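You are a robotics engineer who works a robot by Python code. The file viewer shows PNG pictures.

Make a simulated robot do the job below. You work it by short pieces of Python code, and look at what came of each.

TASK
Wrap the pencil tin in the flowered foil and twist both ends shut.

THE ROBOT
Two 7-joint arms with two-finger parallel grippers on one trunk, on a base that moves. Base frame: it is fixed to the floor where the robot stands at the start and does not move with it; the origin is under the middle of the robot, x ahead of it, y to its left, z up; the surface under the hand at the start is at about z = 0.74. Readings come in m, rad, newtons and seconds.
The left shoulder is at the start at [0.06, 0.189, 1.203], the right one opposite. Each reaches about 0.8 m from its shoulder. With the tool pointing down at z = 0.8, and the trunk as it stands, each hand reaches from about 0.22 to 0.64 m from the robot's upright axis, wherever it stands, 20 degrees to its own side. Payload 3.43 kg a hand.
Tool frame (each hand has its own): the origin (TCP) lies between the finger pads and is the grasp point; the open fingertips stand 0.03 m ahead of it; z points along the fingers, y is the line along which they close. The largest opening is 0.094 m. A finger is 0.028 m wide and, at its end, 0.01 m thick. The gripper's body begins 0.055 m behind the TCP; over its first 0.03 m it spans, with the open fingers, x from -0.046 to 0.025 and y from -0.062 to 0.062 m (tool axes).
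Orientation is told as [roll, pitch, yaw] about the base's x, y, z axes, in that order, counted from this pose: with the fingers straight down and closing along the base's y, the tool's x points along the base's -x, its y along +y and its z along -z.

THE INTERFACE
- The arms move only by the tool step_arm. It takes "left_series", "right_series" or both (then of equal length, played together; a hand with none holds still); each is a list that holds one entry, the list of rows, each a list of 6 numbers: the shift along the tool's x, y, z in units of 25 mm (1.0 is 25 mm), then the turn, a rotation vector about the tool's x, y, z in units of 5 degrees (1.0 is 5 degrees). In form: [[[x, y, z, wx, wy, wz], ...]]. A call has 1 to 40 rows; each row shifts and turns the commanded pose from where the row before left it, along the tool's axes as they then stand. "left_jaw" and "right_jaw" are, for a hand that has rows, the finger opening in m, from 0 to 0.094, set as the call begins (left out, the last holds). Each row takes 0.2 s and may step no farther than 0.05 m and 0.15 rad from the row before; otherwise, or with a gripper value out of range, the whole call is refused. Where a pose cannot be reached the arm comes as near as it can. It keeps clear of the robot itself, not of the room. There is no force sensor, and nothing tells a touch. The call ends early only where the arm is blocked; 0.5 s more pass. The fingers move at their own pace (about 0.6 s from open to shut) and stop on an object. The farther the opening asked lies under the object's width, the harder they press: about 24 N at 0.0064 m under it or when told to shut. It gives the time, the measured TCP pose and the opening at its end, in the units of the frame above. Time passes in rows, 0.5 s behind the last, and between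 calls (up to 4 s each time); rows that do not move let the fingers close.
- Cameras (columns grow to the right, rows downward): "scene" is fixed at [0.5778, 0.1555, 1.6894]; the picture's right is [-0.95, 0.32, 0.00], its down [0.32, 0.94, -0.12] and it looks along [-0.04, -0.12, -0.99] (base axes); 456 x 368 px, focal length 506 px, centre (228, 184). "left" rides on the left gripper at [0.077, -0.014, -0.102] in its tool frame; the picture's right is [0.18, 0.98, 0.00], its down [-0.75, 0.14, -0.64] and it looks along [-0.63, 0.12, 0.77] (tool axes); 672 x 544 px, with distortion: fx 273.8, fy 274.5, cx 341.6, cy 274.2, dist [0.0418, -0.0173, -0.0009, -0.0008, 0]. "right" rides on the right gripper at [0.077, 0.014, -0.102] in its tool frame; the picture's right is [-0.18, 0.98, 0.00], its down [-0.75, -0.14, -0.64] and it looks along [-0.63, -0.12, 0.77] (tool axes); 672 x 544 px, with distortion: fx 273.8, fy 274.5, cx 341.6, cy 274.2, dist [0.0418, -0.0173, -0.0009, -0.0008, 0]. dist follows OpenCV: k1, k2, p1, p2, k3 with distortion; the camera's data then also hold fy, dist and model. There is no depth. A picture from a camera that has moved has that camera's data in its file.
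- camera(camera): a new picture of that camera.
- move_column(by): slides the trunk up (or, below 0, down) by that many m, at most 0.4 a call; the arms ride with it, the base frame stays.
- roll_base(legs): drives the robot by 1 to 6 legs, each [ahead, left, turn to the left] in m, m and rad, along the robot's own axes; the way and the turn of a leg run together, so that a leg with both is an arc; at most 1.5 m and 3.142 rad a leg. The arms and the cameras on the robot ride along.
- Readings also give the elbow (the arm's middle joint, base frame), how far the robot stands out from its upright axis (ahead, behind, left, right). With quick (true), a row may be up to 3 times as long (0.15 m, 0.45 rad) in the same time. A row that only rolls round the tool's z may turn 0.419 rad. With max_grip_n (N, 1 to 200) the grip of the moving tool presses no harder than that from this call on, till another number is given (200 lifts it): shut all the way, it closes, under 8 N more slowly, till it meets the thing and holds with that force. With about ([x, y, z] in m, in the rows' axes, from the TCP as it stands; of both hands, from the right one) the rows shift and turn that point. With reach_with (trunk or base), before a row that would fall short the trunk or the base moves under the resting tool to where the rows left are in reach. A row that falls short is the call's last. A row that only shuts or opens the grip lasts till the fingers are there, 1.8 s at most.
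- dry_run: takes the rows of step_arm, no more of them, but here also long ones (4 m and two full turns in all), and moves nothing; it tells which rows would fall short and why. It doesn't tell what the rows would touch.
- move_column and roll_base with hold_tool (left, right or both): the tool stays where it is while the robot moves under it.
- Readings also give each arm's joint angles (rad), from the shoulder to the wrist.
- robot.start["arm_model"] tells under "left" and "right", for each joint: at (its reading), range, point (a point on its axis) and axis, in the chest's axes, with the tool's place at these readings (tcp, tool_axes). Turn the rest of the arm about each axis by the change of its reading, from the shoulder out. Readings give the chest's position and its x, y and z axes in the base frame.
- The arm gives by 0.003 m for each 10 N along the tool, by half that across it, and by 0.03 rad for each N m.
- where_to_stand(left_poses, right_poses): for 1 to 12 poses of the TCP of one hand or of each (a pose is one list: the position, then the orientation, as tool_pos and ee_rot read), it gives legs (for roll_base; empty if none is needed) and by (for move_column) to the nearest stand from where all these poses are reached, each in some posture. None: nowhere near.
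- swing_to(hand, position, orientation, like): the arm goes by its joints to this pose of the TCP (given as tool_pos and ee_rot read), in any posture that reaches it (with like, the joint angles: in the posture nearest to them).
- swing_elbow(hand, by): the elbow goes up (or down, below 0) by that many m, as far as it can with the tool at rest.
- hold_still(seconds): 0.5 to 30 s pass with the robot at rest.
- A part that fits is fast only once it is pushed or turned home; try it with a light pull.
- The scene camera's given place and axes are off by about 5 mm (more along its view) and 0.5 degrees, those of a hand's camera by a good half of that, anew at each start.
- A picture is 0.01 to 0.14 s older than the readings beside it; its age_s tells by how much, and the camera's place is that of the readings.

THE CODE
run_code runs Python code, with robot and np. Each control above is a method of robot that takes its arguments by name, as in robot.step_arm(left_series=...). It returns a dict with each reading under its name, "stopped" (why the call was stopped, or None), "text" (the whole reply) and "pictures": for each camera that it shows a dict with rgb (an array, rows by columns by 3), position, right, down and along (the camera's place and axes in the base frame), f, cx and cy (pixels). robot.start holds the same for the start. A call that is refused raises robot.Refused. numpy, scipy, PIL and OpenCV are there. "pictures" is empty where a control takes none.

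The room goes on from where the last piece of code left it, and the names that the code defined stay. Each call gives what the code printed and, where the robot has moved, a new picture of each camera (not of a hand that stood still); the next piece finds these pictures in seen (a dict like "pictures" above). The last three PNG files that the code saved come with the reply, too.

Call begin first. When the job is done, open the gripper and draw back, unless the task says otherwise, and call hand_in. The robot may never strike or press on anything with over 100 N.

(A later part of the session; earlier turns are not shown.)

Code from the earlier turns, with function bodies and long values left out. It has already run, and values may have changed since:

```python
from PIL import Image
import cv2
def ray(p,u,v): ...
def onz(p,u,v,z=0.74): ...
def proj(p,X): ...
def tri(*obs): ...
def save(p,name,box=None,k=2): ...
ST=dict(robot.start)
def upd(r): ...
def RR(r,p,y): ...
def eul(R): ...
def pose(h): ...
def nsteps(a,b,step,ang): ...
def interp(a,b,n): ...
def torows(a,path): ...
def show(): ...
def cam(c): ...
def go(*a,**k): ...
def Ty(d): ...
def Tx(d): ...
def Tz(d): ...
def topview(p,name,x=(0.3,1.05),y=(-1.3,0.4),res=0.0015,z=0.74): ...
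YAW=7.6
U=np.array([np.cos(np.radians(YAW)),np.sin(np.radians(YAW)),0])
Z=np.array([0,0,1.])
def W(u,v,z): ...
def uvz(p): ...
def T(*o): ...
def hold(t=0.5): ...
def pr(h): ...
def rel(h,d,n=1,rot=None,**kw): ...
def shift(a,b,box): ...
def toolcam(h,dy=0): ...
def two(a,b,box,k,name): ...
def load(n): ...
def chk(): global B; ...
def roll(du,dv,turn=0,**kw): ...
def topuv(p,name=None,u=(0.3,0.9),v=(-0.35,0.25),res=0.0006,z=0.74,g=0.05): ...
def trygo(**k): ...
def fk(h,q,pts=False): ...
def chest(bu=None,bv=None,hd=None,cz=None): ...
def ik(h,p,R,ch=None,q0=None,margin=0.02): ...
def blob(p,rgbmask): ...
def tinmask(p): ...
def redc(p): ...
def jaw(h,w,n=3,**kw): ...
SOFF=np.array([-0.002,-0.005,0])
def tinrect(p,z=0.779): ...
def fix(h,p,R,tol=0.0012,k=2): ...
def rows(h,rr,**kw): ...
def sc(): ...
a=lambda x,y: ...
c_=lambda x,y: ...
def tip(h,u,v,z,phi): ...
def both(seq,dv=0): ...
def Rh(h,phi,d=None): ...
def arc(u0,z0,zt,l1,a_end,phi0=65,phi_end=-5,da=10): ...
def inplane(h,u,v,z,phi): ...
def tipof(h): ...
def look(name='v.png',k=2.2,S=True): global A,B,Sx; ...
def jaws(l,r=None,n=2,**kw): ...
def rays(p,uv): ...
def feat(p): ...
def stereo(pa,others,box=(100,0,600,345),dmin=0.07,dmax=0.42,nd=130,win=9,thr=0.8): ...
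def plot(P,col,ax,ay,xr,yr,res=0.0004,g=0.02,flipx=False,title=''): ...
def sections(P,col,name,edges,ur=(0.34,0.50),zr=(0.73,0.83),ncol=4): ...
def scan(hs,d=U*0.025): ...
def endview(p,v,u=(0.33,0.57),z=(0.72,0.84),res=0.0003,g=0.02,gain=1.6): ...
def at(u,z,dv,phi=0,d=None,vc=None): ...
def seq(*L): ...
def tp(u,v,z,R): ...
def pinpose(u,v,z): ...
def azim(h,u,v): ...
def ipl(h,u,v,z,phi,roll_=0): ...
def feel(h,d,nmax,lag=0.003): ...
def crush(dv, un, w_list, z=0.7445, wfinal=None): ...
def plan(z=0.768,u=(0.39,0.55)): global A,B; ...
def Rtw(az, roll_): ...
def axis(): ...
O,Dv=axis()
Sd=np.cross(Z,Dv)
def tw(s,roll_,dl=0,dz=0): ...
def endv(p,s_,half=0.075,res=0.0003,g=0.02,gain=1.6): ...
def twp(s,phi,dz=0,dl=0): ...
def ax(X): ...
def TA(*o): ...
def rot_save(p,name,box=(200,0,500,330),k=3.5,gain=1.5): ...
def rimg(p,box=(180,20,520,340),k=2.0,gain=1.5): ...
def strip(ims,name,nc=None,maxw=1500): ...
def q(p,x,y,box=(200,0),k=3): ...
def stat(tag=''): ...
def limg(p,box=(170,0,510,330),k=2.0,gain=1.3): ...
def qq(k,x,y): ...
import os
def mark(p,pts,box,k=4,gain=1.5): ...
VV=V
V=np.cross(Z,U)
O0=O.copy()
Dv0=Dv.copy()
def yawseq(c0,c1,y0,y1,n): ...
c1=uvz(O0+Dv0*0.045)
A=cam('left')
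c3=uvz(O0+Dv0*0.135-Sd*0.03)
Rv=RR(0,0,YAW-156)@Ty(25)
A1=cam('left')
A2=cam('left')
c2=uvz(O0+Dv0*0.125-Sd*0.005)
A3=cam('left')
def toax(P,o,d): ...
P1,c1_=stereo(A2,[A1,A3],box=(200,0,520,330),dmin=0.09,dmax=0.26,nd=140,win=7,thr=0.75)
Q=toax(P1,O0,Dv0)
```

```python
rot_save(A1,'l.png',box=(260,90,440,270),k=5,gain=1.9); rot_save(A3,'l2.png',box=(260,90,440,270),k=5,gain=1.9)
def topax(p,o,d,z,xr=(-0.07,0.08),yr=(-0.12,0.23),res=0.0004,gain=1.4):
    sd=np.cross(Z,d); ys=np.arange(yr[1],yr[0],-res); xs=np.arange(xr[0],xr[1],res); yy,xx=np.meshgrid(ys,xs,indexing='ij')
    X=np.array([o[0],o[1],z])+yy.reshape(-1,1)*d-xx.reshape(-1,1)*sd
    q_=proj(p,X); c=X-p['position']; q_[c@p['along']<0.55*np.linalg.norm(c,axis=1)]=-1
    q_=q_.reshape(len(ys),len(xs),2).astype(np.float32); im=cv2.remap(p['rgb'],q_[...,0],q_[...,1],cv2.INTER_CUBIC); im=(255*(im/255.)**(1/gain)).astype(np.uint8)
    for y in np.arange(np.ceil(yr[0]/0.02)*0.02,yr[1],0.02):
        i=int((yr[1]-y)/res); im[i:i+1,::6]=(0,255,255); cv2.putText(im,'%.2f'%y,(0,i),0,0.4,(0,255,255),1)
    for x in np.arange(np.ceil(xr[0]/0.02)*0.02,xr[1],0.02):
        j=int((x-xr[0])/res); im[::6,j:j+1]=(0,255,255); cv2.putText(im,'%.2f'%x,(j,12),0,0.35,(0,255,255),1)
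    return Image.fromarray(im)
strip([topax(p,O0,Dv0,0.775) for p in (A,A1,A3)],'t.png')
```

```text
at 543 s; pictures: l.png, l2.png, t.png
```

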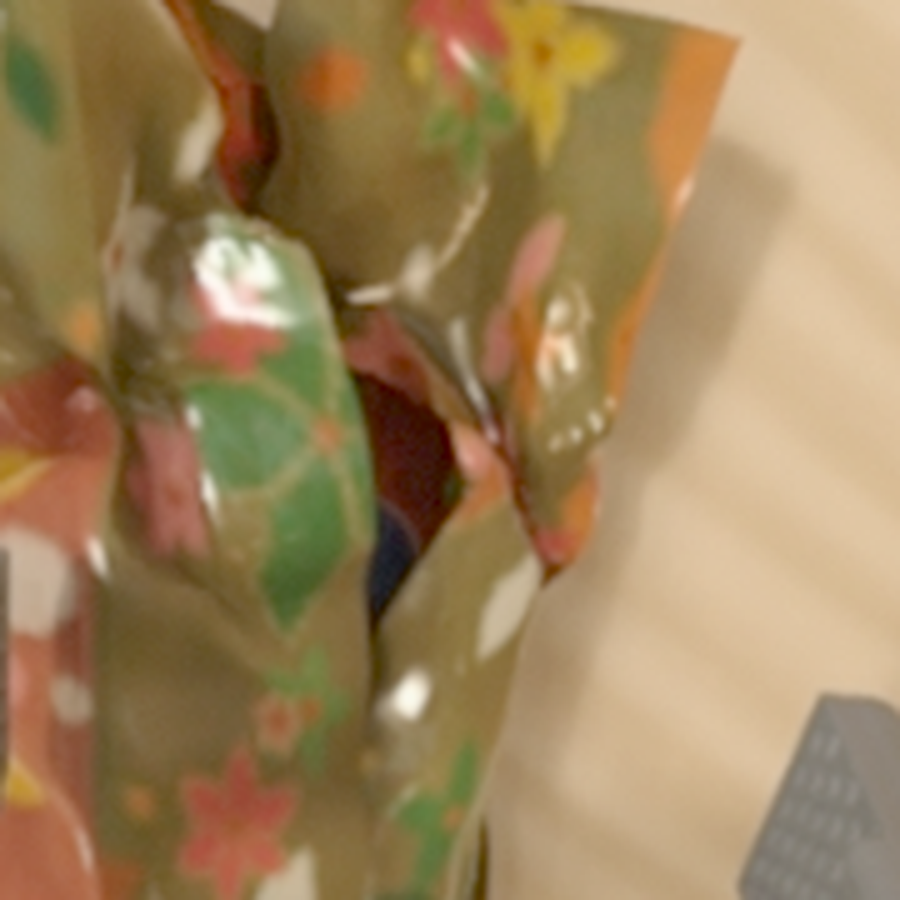

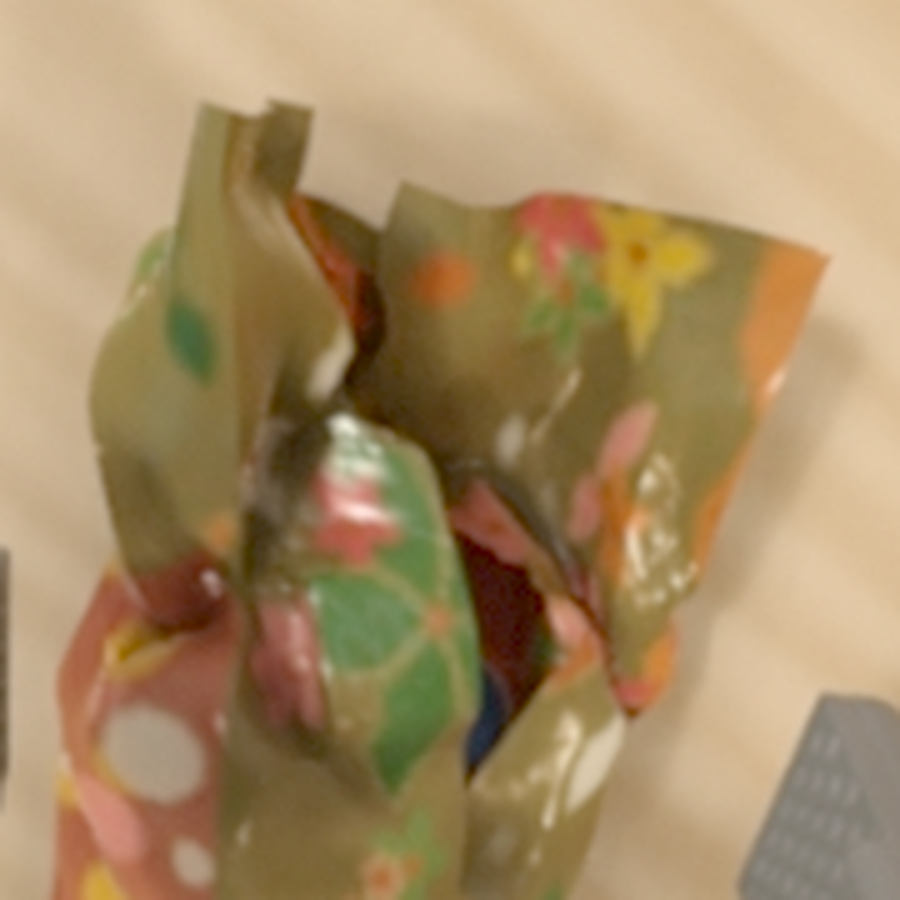

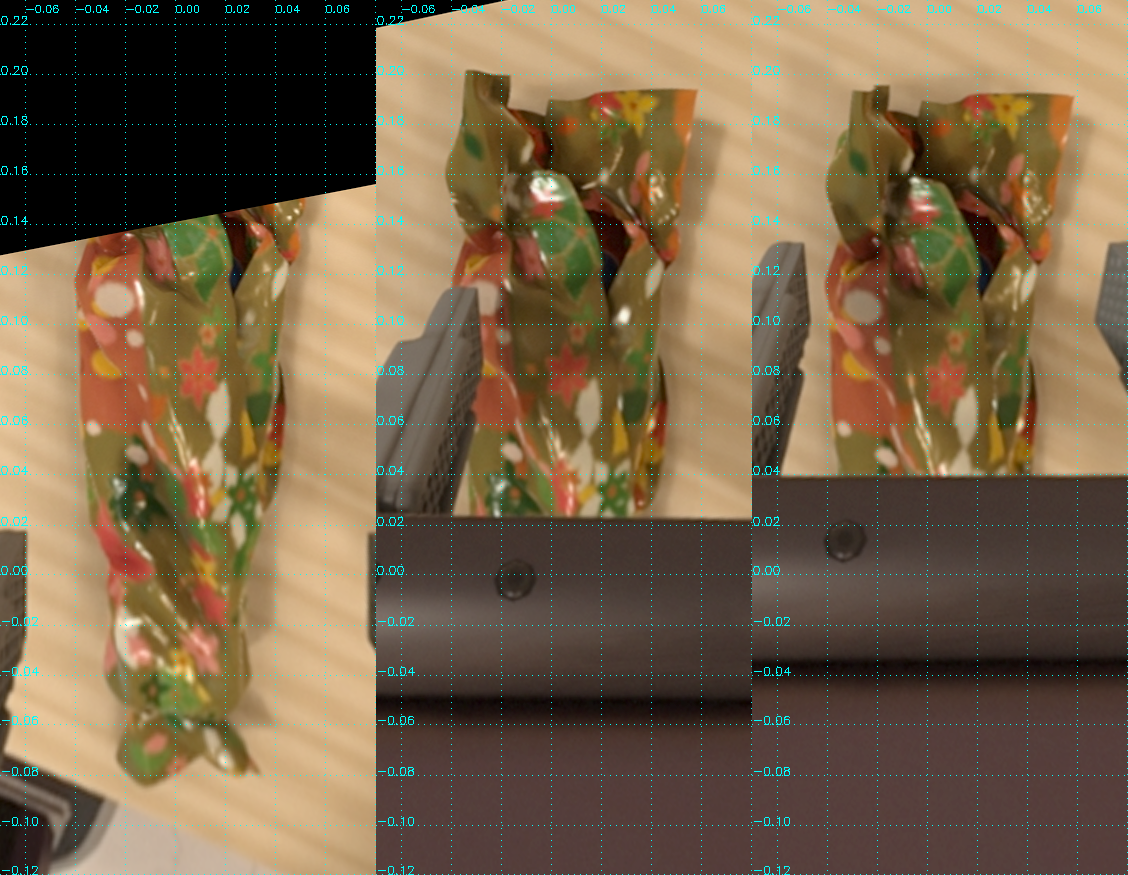

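```python
fs=sorted(os.listdir('pics')); print(len(fs)); print(fs[:200])
```

```text
1152
['000_left.json', '000_left.png', '000_right.json', '000_right.png', '000_scene.json', '000_scene.png', '001_left.json', '001_left.png', '001_right.json', '001_right.png', '001_scene.json', '001_scene.png', '003_left.json', '003_left.png', '003_right.json', '003_right.png', '003_scene.json', '003_scene.png', '005_left.json', '005_left.png', '006_right.json', '006_right.png', '007_left.json', '007_left.png', '007_right.json', '007_right.png', '007_scene.json', '007_scene.png', '009_left.json', '009_left.png', '009_right.json', '009_right.png', '009_scene.json', '009_scene.png', '011_left.json', '011_left.png', '012_right.json', '012_right.png', '013_left.json', '013_left.png', '013_right.json', '013_right.png', '013_scene.json', '013_scene.png', '015_right.json', '015_right.png', '016_scene.json', '016_scene.png', '017_scene.json', '017_scene.png', '018_left.json', '018_left.png', '018_right.json', '018_right.png', '018_scene.json', '018_scene.png', '020_right.json', '020_right.png', '021_left.json', '021_left.png', '021_right.json', '021_right.png', '021_scene.json', '021_scene.png', '023_right.json', '023_right.png', '024_left.json', '024_left.png', '024_right.json', '024_right.png', '024_scene.json', '024_scene.png', '026_left.json', '026_left.png', '026_right.json', '026_right.png', '026_scene.json', '026_scene.png', '028_right.json', '028_right.png', '029_left.json', '029_left.png', '029_right.json', '029_right.png', '029_scene.json', '029_scene.png', '035_scene.json', '035_scene.png', '036_right.json', '036_right.png', '037_left.json', '037_left.png', '037_right.json', '037_right.png', '037_scene.json', '037_scene.png', '039_scene.json', '039_scene.png', '041_scene.json', '041_scene.png',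 '043_scene.json', '043_scene.png', '045_scene.json', '045_scene.png', '047_scene.json', '047_scene.png', '049_scene.json', '049_scene.png', '051_scene.json', '051_scene.png', '053_scene.json', '053_scene.png', '055_scene.json', '055_scene.png', '056_right.json', '056_right.png', '057_left.json', '057_left.png', '057_right.json', '057_right.png', '057_scene.json', '057_scene.png', '059_scene.json', '059_scene.png', '061_scene.json', '061_scene.png', '062_right.json', '062_right.png', '063_left.json', '063_left.png', '063_right.json', '063_right.png', '063_scene.json', '063_scene.png', '066_left.json', '066_left.png', '066_right.json', '066_right.png', '066_scene.json', '066_scene.png', '069_right.json', '069_right.png', '070_left.json', '070_left.png', '070_right.json', '070_right.png', '070_scene.json', '070_scene.png', '072_right.json', '072_right.png', '077_right.json', '077_right.png', '078_left.json', '078_left.png', '078_right.json', '078_right.png', '078_scene.json', '078_scene.png', '079_right.json', '079_right.png', '080_left.json', '080_left.png', '081_scene.json', '081_scene.png', '083_right.json', '083_right.png', '084_left.json', '084_left.png', '085_scene.json', '085_scene.png', '086_left.json', '086_left.png', '086_right.json', '086_right.png', '086_scene.json', '086_scene.png', '087_right.json', '087_right.png', '089_right.json', '089_right.png', '092_right.json', '092_right.png', '093_left.json', '093_left.png', '094_left.json', '094_left.png', '094_right.json', '094_right.png', '094_scene.json', '094_scene.png', '096_right.json', '096_right.png', '098_right.json', '098_right.png', '099_left.json', '099_left.png', '099_right.json', '099_right.png', '099_scene.json', '099_scene.png']
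at 543 s; pictures: none, as the robot has not moved
```

```python
from PIL import ImageDraw
sf=[f for f in fs if f.endswith('scene.png')]; print(len(sf))
sel=[f for f in sf if int(f[:3])>=75][::2][:60]
ims=[]
for f in sel:
    im=Image.open('pics/'+f).convert('RGB').crop((120,50,330,280)).resize((150,164)); ImageDraw.Draw(im).text((2,2),f[:3],fill=(0,0,255)); ims.append(im)
strip(ims,'t.png',nc=10)
```

```text
133
at 543 s; pictures: t.png
```

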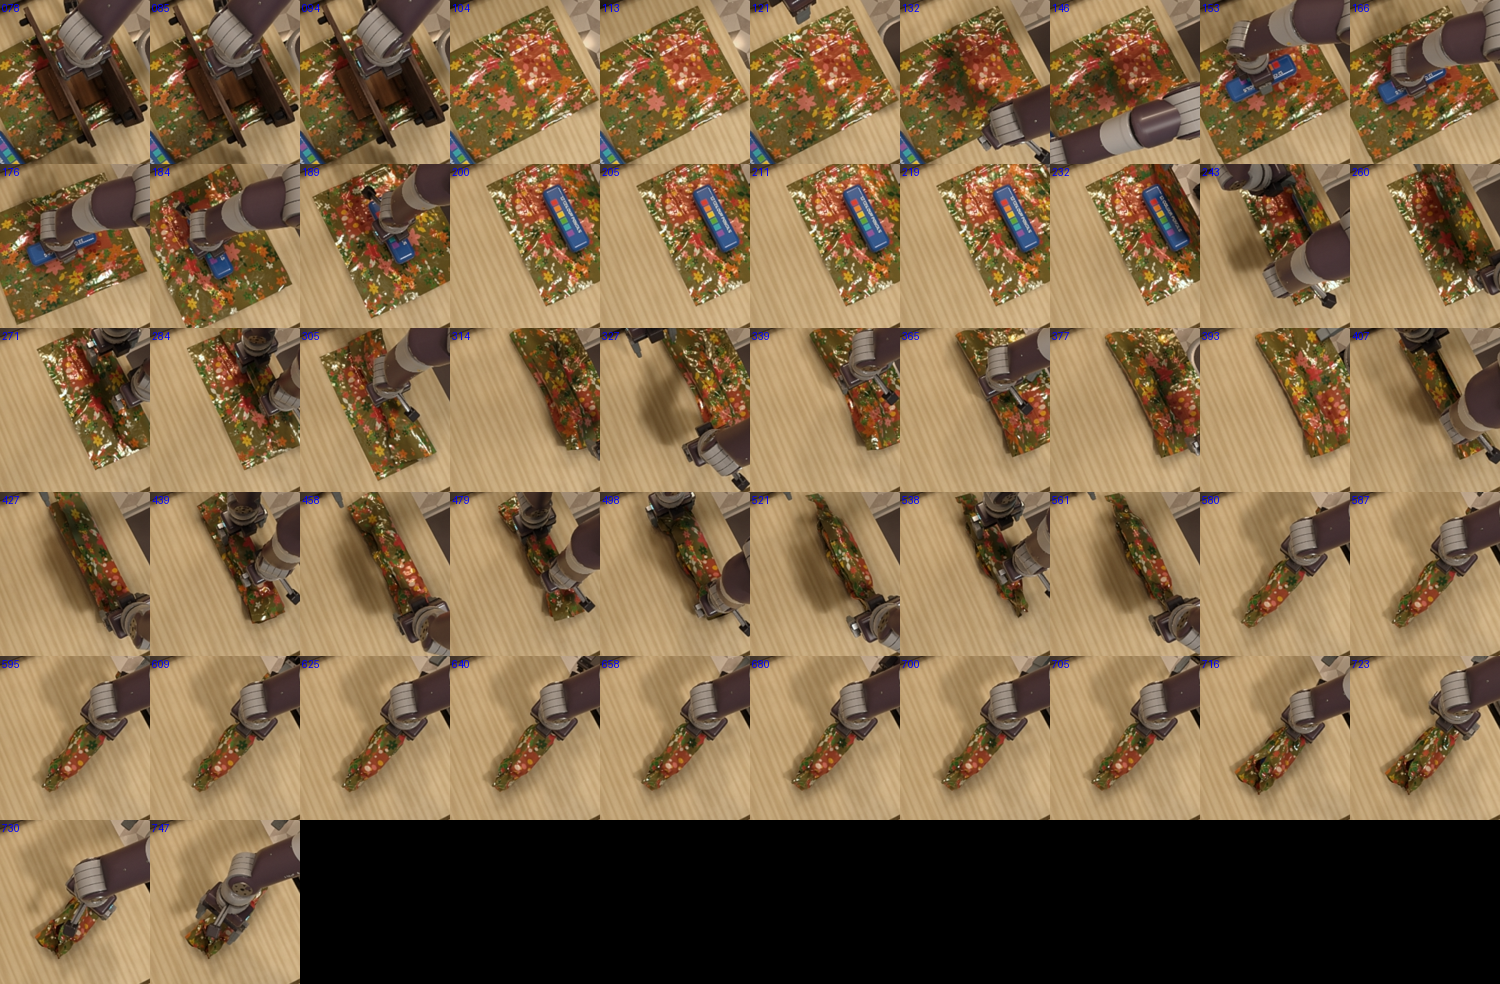

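```python
import json
def ld(n):
    d=json.load(open('pics/%s.json'%n)); p={k:(np.array(v) if isinstance(v,list) else v) for k,v in d.items()}; p['rgb']=np.array(Image.open('pics/%s.png'%n).convert('RGB')); return p
ims=[]
for n in ('211','393','458','561'):
    p=ld(n+'_scene'); p['position']=p['position']+W(*SOFF)
    ims.append(Image.fromarray(topuv(p,None,u=(0.26,0.60),v=(-0.29,0.13),res=0.0006,z=0.745 if n=='211' else 0.78)))
strip(ims,'t.png',nc=2)
print([f for f in fs if f.endswith('left.png') and 100<=int(f[:3])<=565])
```

```text
['104_left.png', '108_left.png', '113_left.png', '117_left.png', '120_left.png', '121_left.png', '124_left.png', '126_left.png', '127_left.png', '132_left.png', '135_left.png', '138_left.png', '139_left.png', '146_left.png', '150_left.png', '153_left.png', '158_left.png', '159_left.png', '166_left.png', '168_left.png', '170_left.png', '171_left.png', '176_left.png', '178_left.png', '180_left.png', '181_left.png', '183_left.png', '185_left.png', '188_left.png', '189_left.png', '191_left.png', '195_left.png', '201_left.png', '205_left.png', '207_left.png', '211_left.png', '213_left.png', '215_left.png', '217_left.png', '219_left.png', '224_left.png', '226_left.png', '230_left.png', '232_left.png', '235_left.png', '241_left.png', '243_left.png', '251_left.png', '253_left.png', '255_left.png', '258_left.png', '260_left.png', '264_left.png', '269_left.png', '271_left.png', '274_left.png', '276_left.png', '282_left.png', '284_left.png', '288_left.png', '291_left.png', '293_left.png', '305_left.png', '308_left.png', '315_left.png', '317_left.png', '320_left.png', '323_left.png', '325_left.png', '327_left.png', '332_left.png', '334_left.png', '337_left.png', '339_left.png', '347_left.png', '349_left.png', '363_left.png', '365_left.png', '375_left.png',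 '377_left.png', '383_left.png', '385_left.png', '391_left.png', '393_left.png', '397_left.png', '399_left.png', '405_left.png', '407_left.png', '410_left.png', '412_left.png', '420_left.png', '423_left.png', '425_left.png', '427_left.png', '432_left.png', '434_left.png', '437_left.png', '439_left.png', '445_left.png', '447_left.png', '451_left.png', '454_left.png', '456_left.png', '458_left.png', '461_left.png', '463_left.png', '468_left.png', '477_left.png', '479_left.png', '485_left.png', '487_left.png', '492_left.png', '496_left.png', '498_left.png', '503_left.png', '507_left.png', '509_left.png', '514_left.png', '517_left.png', '519_left.png', '521_left.png', '524_left.png', '527_left.png', '529_left.png', '531_left.png', '536_left.png', '538_left.png', '541_left.png', '548_left.png', '550_left.png', '554_left.png', '557_left.png', '559_left.png', '561_left.png']
at 543 s; pictures: t.png
```

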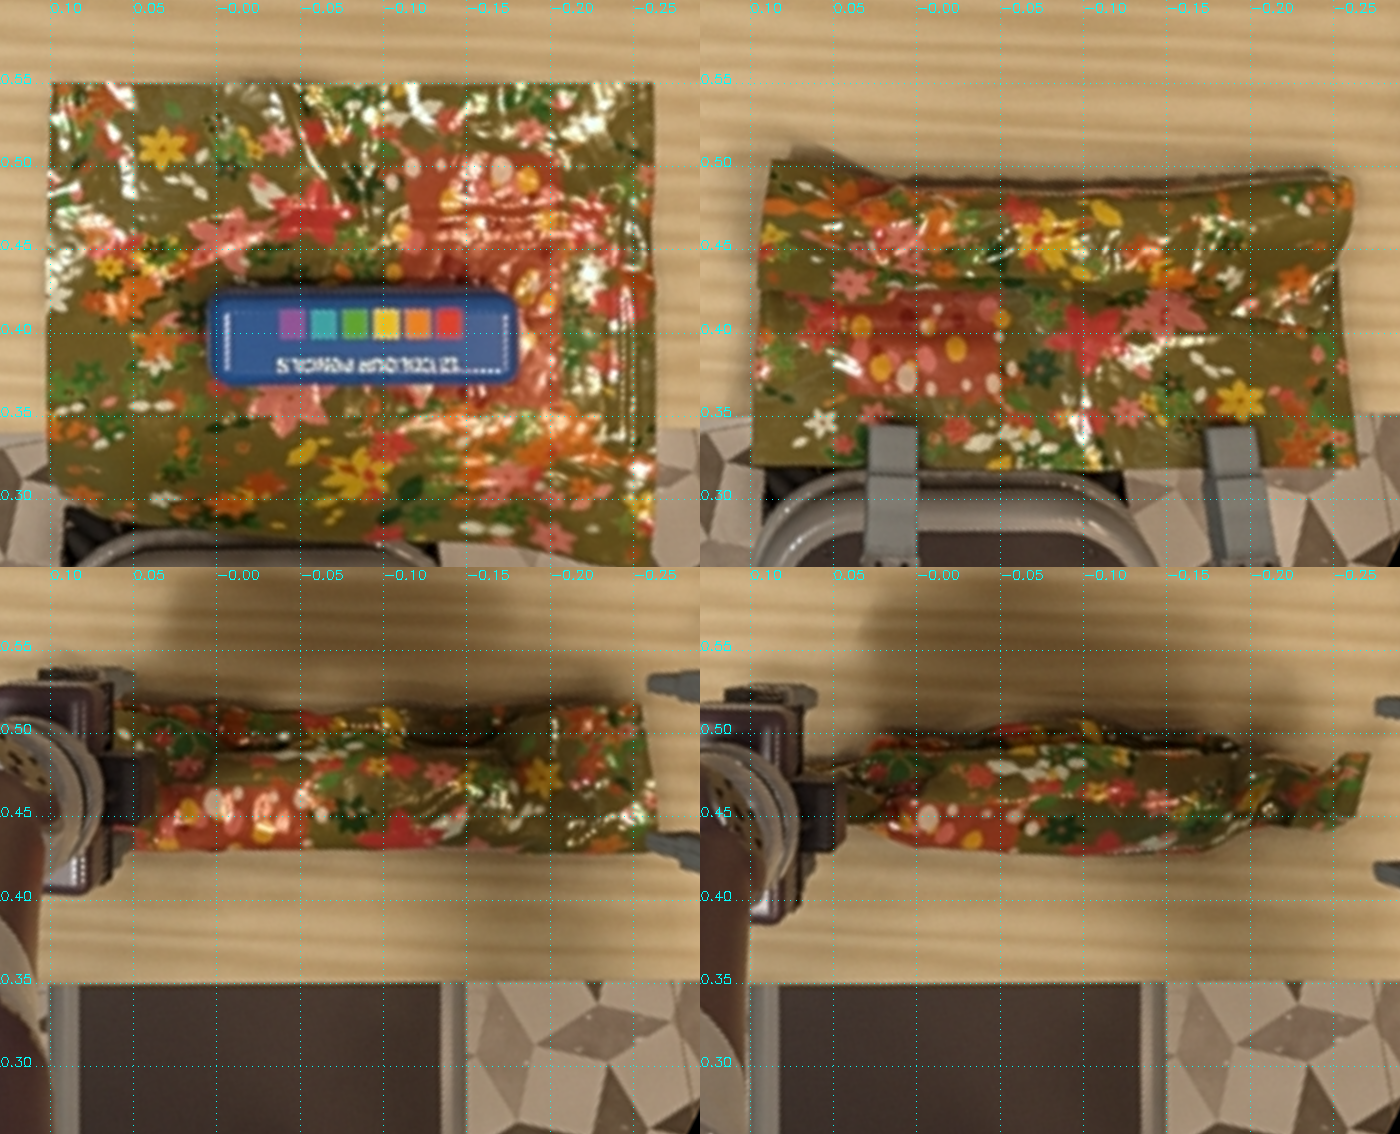

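```python
Rg=RR(0,0,YAW-156)
cg=uvz(O0+Dv0*0.056-Sd*0.002)
jaw('left',0.094,1)
trygo(left=tp(cg[0],cg[1],0.825,Rg),step=0.015)
trygo(left=tp(cg[0],cg[1],0.785,Rg),step=0.012); A=cam('left'); ims=[limg(A)]
trygo(left=tp(cg[0],cg[1],0.749,Rg),step=0.010); fix('left',*tp(cg[0],cg[1],0.749,Rg)); print(tipof('left')); ims.append(limg(cam('left')))
jaw('left',0.07,2); print(jaw('left',0.04,4)); ims.append(limg(cam('left')))
strip(ims,'l3.png')
```

```text
every row is in reach
every row is in reach
left hand would fall short: row 4 (row 4: joint 6 at its end (1 is at the shoulder); short by 0.008 m and 0.0 rad; the last pose is in reach with the trunk moved by -0.05 m; with reach_with the robot looks for a place from which the rows are in reach)
  off left [-0.003  -0.0003  0.0016] 0.4
  off left [-0.0028 -0.0001  0.0013] 0.4
[ 0.5143 -0.0326  0.7503]
0.0563
at 551 s; pictures: scene, left, l3.png
```

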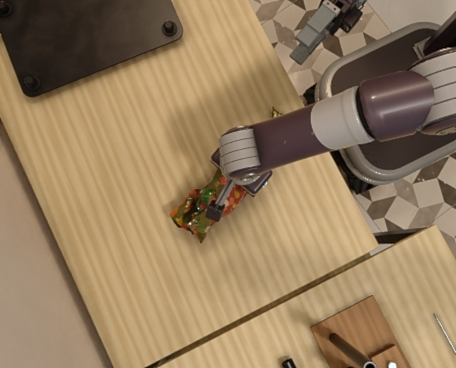

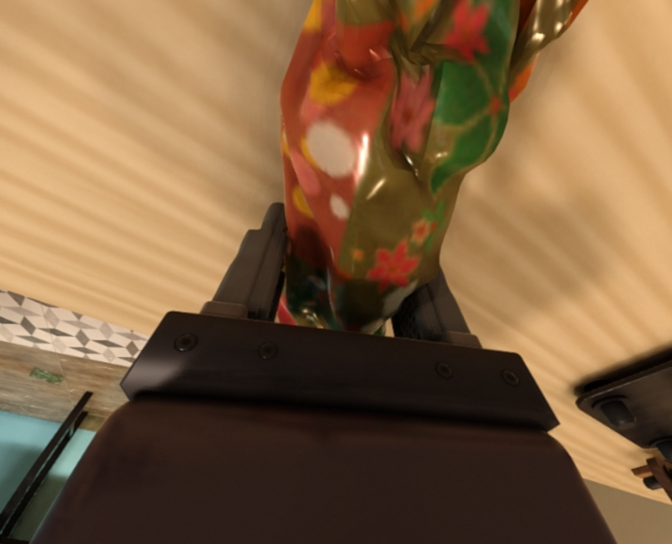

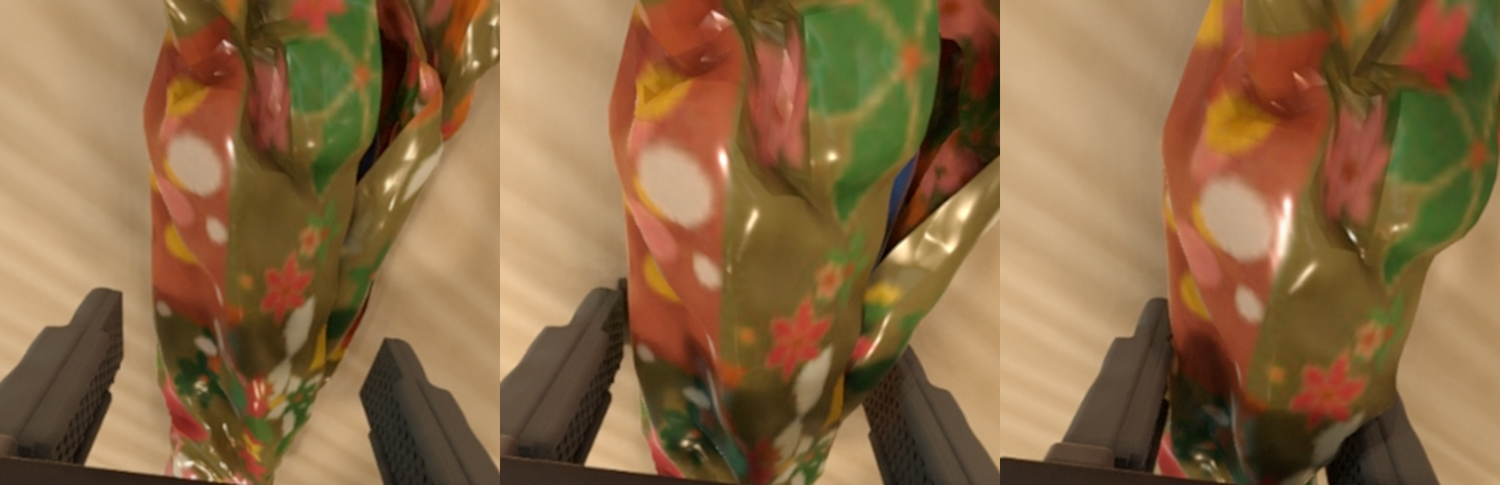

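```python
t0=tipof('left'); ZT0=t0[2]
trygo(left=tp(t0[0]-0.005,t0[1]-0.002,0.81,Rg),step=0.012)
cH=uvz(O0+Dv0*0.036); cH[2]=0.81
trygo(left=yawseq(tipof('left'),cH,-156,24,6),ang=0.11)
fix('left',*tp(*cH,RR(0,0,YAW+24))); pr('left'); print(np.degrees(ST['left_joint angles']).round(0))
p,R=pose('left'); H=p+0.03*R[:,2]+Z*(0.7636-ZT0)
O=H-Dv*0.036; print('O',uvz(O))
trygo(right=tw(0.165,-90,dz=0.015,dl=0),step=0.02)
B=cam('right'); rot_save(B,'r2.png',box=(220,60,460,300),k=4)
```

```text
every row is in reach
  off left [-0.0014 -0.0016 -0.0029] 0.4
every row is in reach
  off left [ 0.001   0.0025 -0.0017] 0.3
left uvz [ 0.4981 -0.0374  0.8386] rpy [-0.2 -0.2 31.6] w 0.0563
[-16.  78.  11.  46.   0.  45.  39.]
O [ 0.4654 -0.0521  0.8193]
every row is in reach
at 561 s; pictures: scene, right, left, r2.png
```

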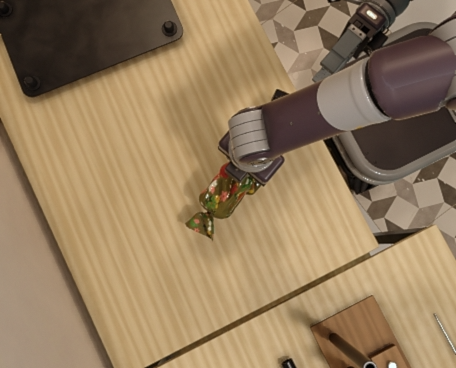

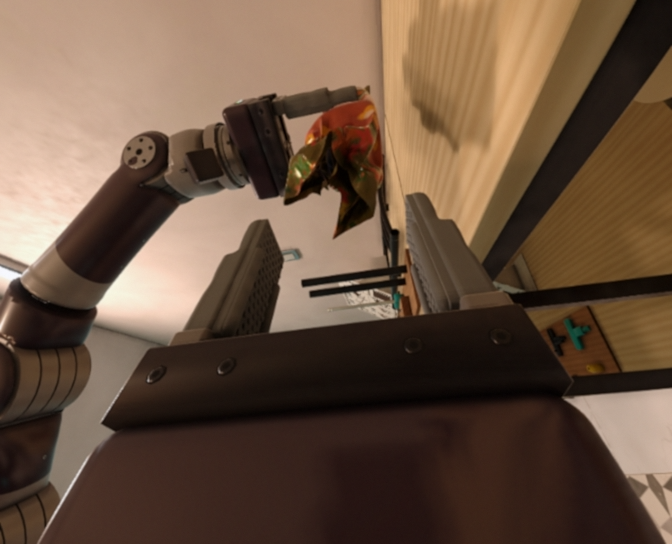

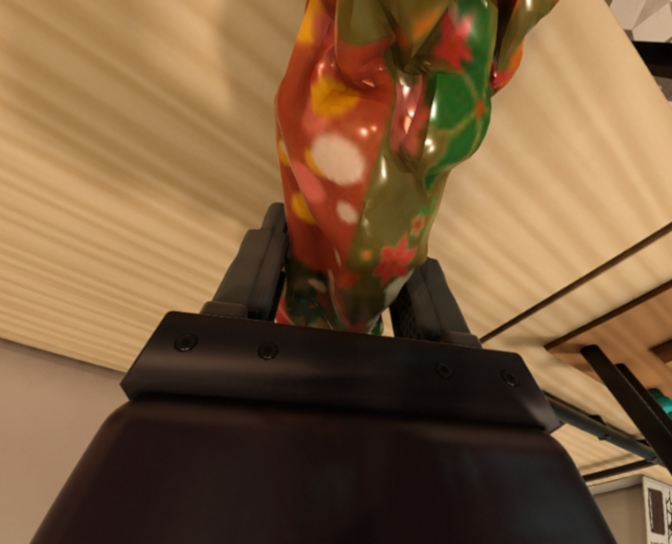

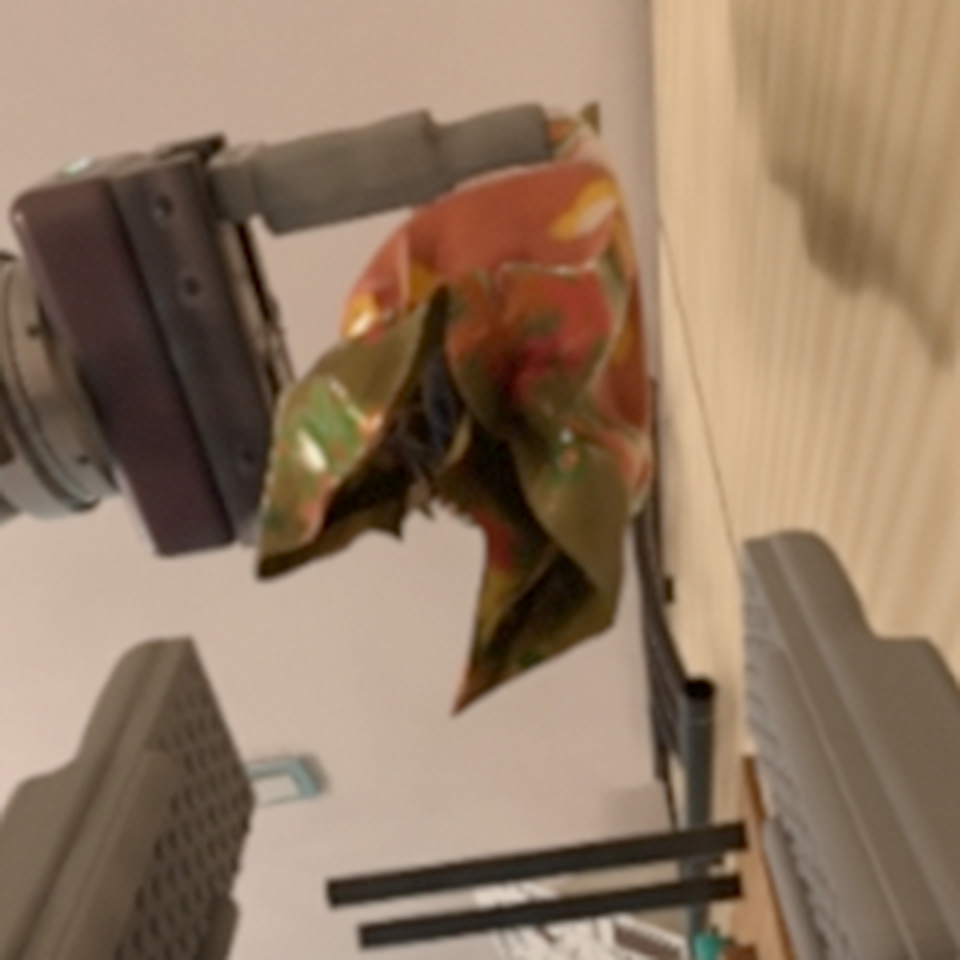

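```python
def views(rolls,s_=0.15,dz=0.012,dl=0.0,name='r3.png',box=(230,50,470,290),k=2.1,nc=3):
    global VV
    VV={}
    for ro in rolls:
        go(right=tw(s_,ro,dz=dz,dl=dl),n=max(2,int(abs(np.degrees(ST['right_joint angles'][6])-ro)/7.5)+1)); VV[ro]=cam('right')
    strip([rimg(VV[r_],box=box,k=k,gain=1.7) for r_ in VV],name,nc=nc)
jaw('right',0.094,1)
views((-130,-60,30,90,125,165))
strip([Image.fromarray(endv(VV[k],0.10,half=0.075,res=0.0003)) for k in VV],'e.png',nc=3)
```

```text
off right [ 0.0006 -0.0033 -0.    ] 0.4
at 573 s; pictures: scene, right, r3.png, e.png
```

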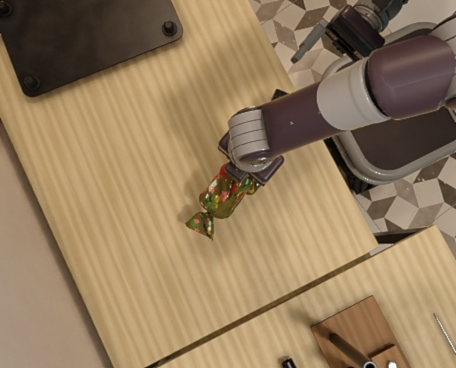

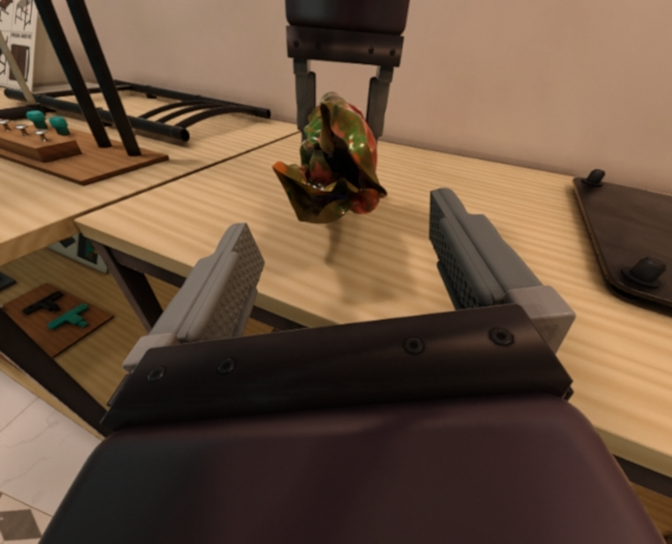

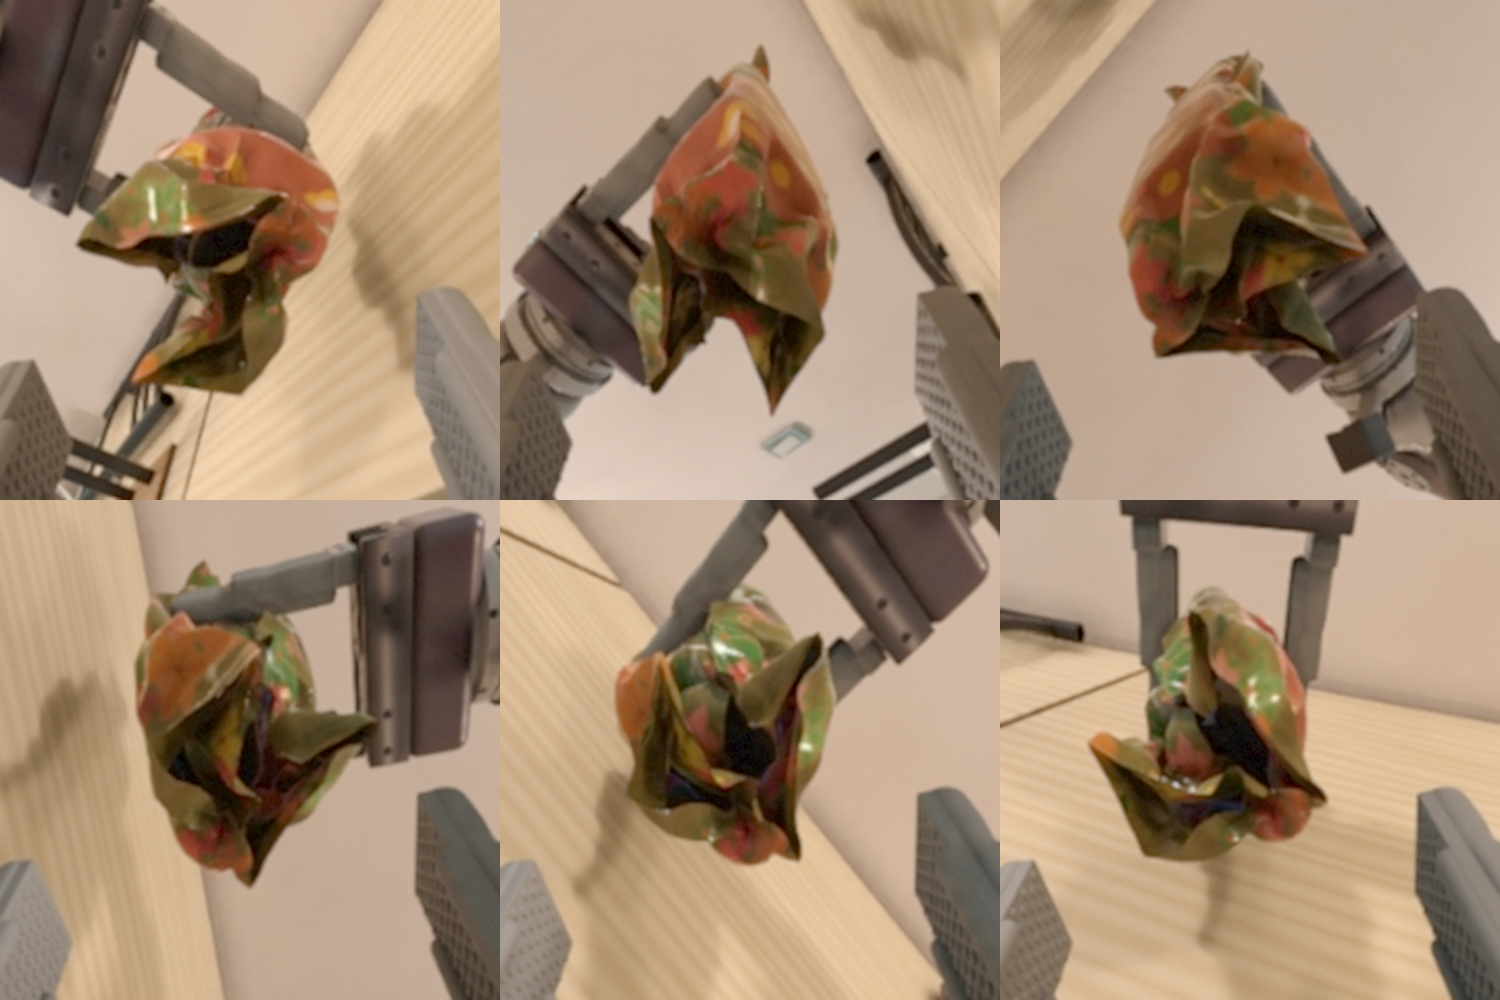

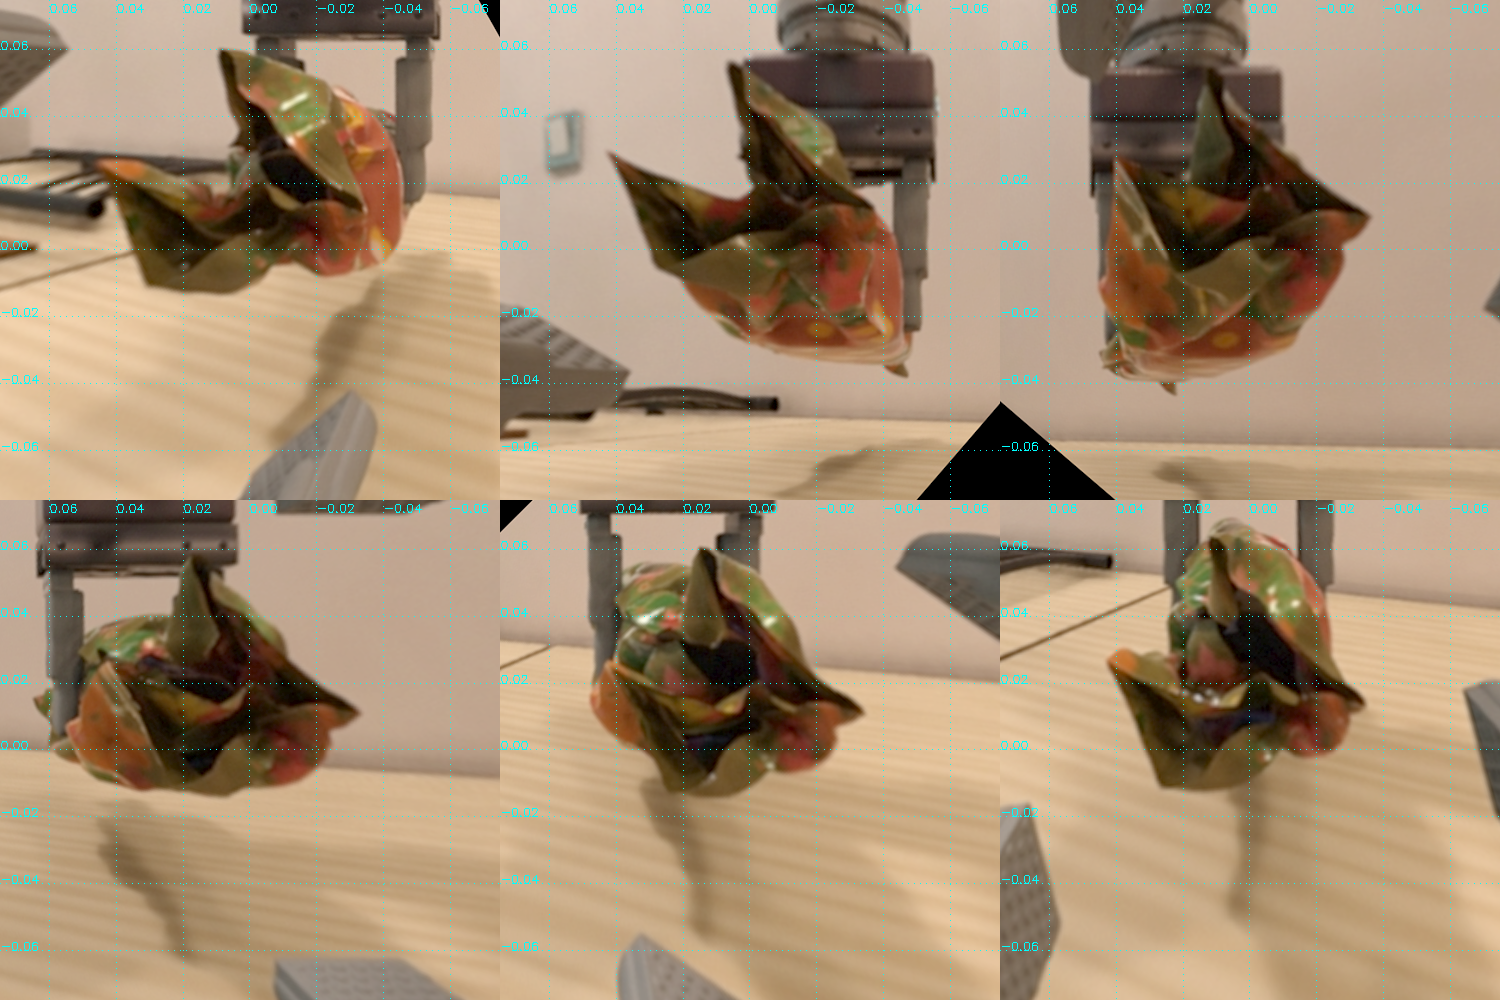

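```python
go(right=tw(0.135,115,dz=0.015,dl=0.04),step=0.015); B1=cam('right')
go(right=tw(0.135,95,dz=0.02,dl=0.055),step=0.015); B2=cam('right')
rot_save(B1,'b1.png',box=(270,80,490,300),k=4.5,gain=1.9); rot_save(B2,'b2.png',box=(270,80,490,300),k=4.5,gain=1.9)
rot_save(VV[165],'b3.png',box=(250,75,410,235),k=6,gain=1.9)
```

```text
STOPPED stopped in row 9 (right hand): the arm was blocked (arm near the robot's body); the commanded pose is now the measured one
  off right [ 0.0025 -0.0085  0.0004] 9.4
STOPPED stopped in row 2 (right hand): the arm was blocked (arm near the robot's body); the commanded pose is now the measured one
  off right [ 0.0105 -0.0211 -0.0043] 29.1
at 576 s; pictures: scene, right, b1.png, b2.png, b3.png
```

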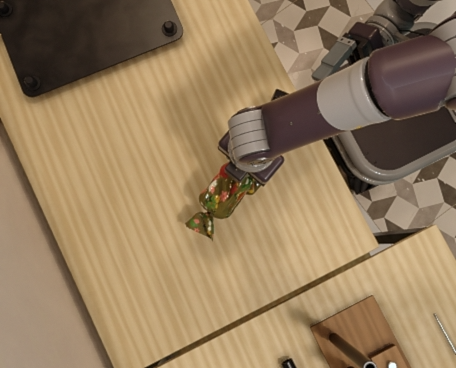

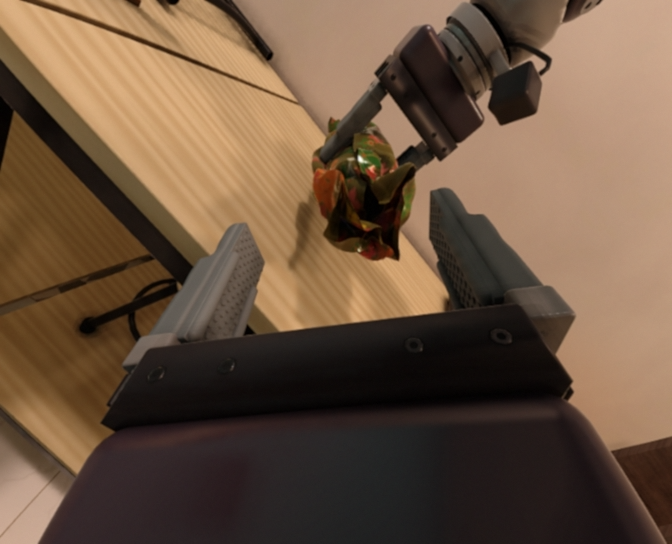

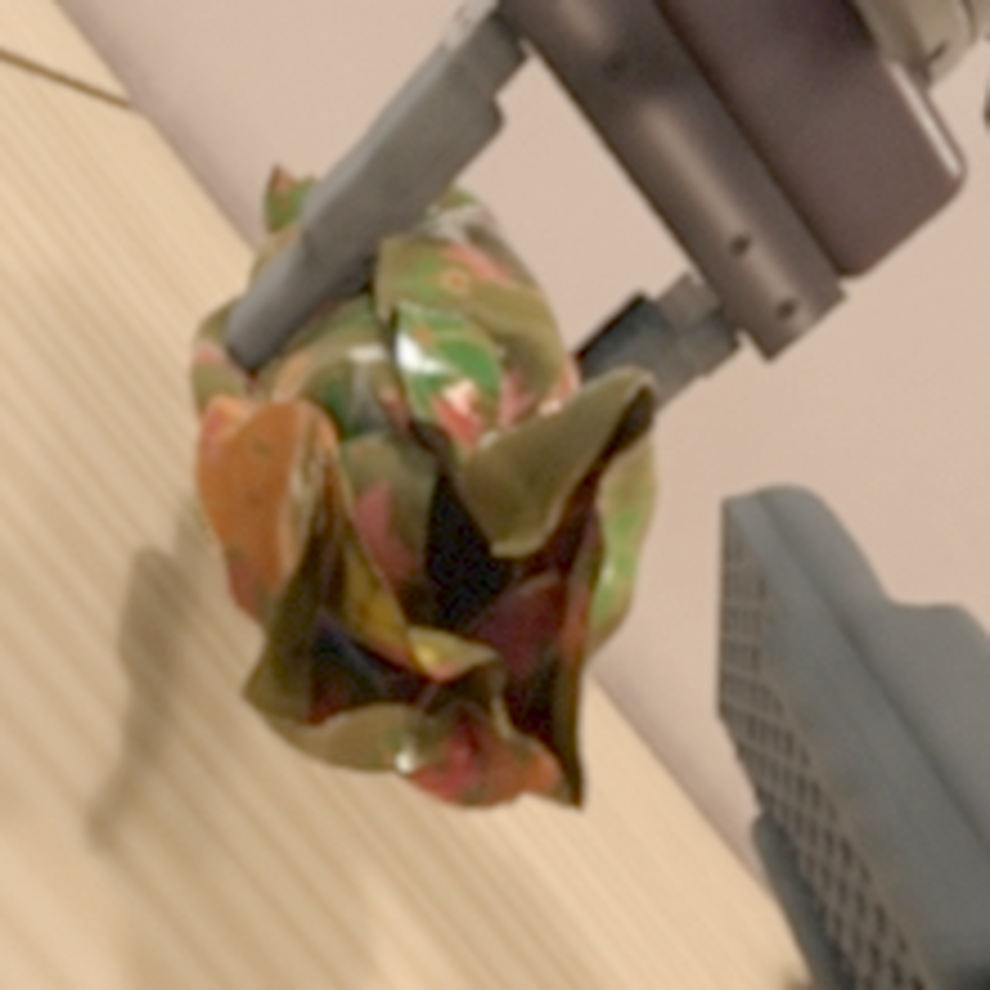

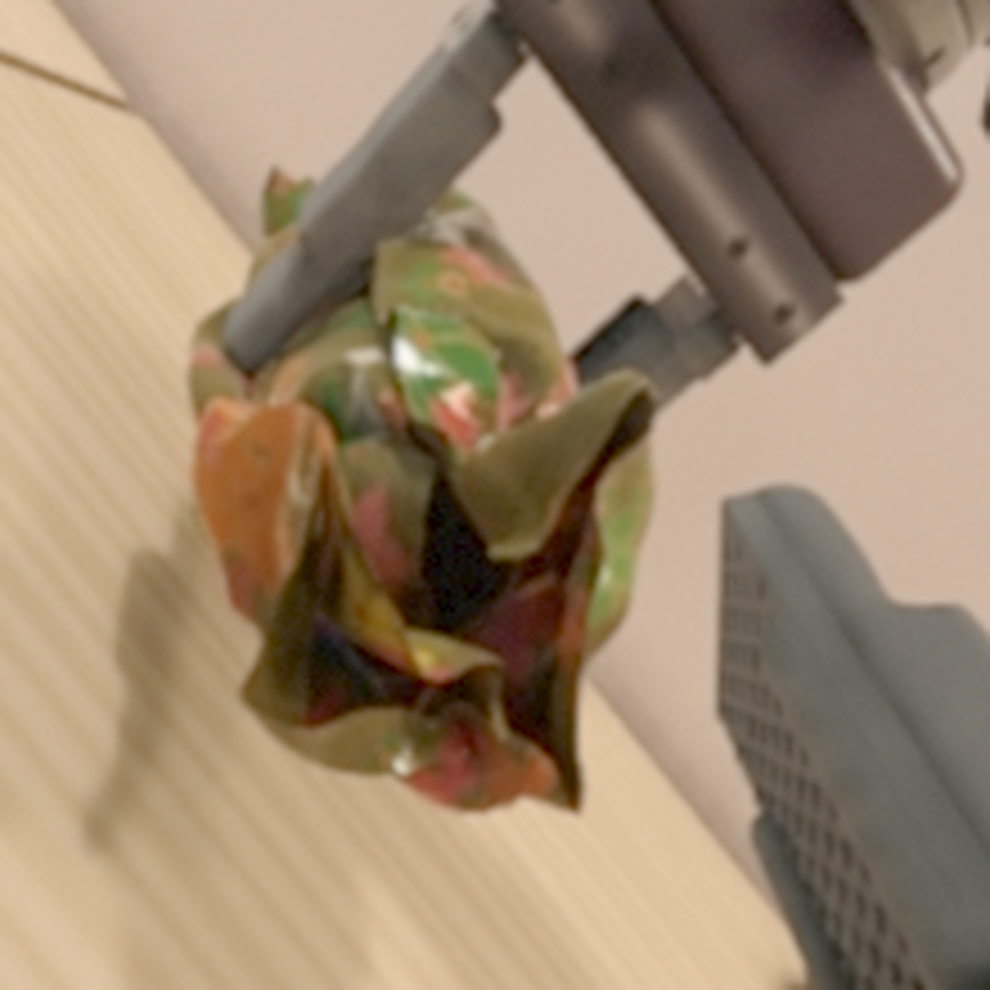

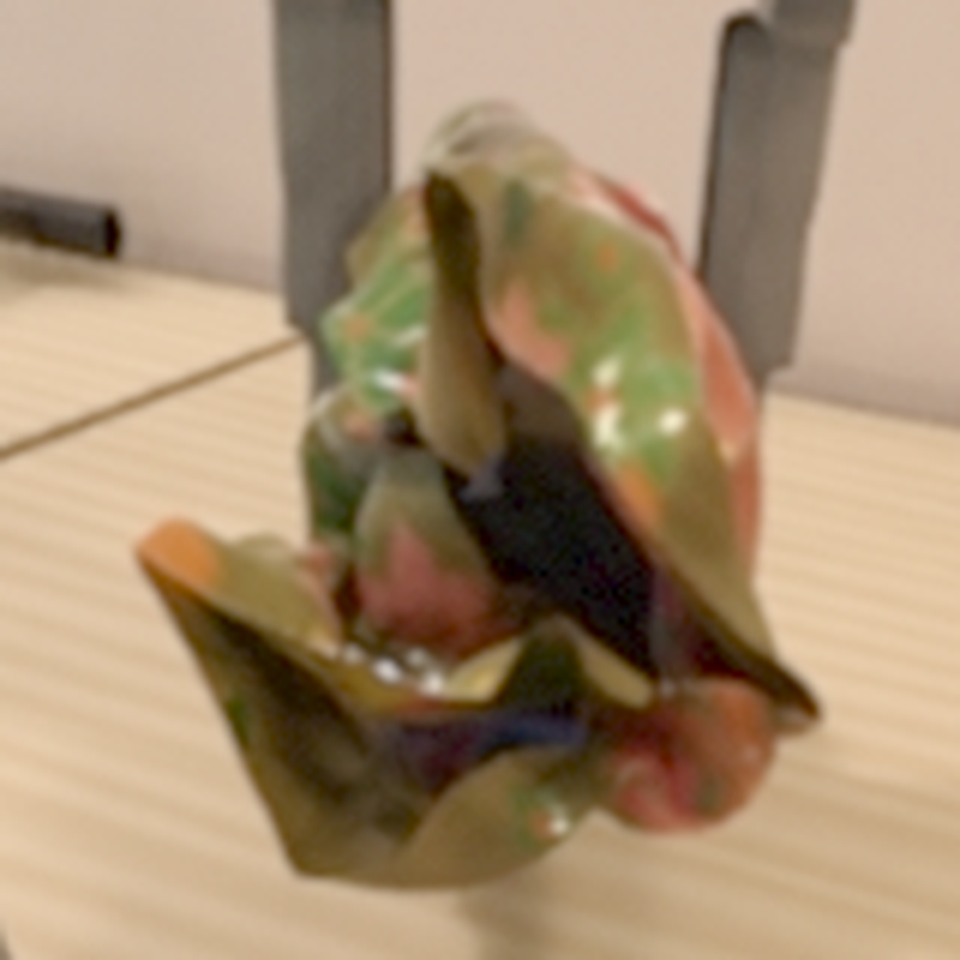

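```python
go(right=tw(0.135,120,dz=0.02,dl=0.0),step=0.01)
go(right=tw(0.125,90,dz=0.02,dl=0.0),n=5)
ims=[]
go(right=tw(0.076,90,dz=0.02,dl=0.0),step=0.012); ims.append(rimg(cam('right')))
go(right=tw(0.076,90,dz=0.016,dl=0.001),rj=0.07,n=2); ims.append(rimg(cam('right')))
go(right=tw(0.076,90,dz=0.010,dl=0.004),rj=0.048,n=2); ims.append(rimg(cam('right')))
strip(ims,'r3.png'); L0=pose('left'); stat()
```

```text
tip [0.0764 0.004  0.009 ] j7 90.2 wR 0.048 | left d [0. 0. 0.] [0. 0. 0.] wL 0.0563 t 582.2
at 582 s; pictures: scene, right, r3.png
```

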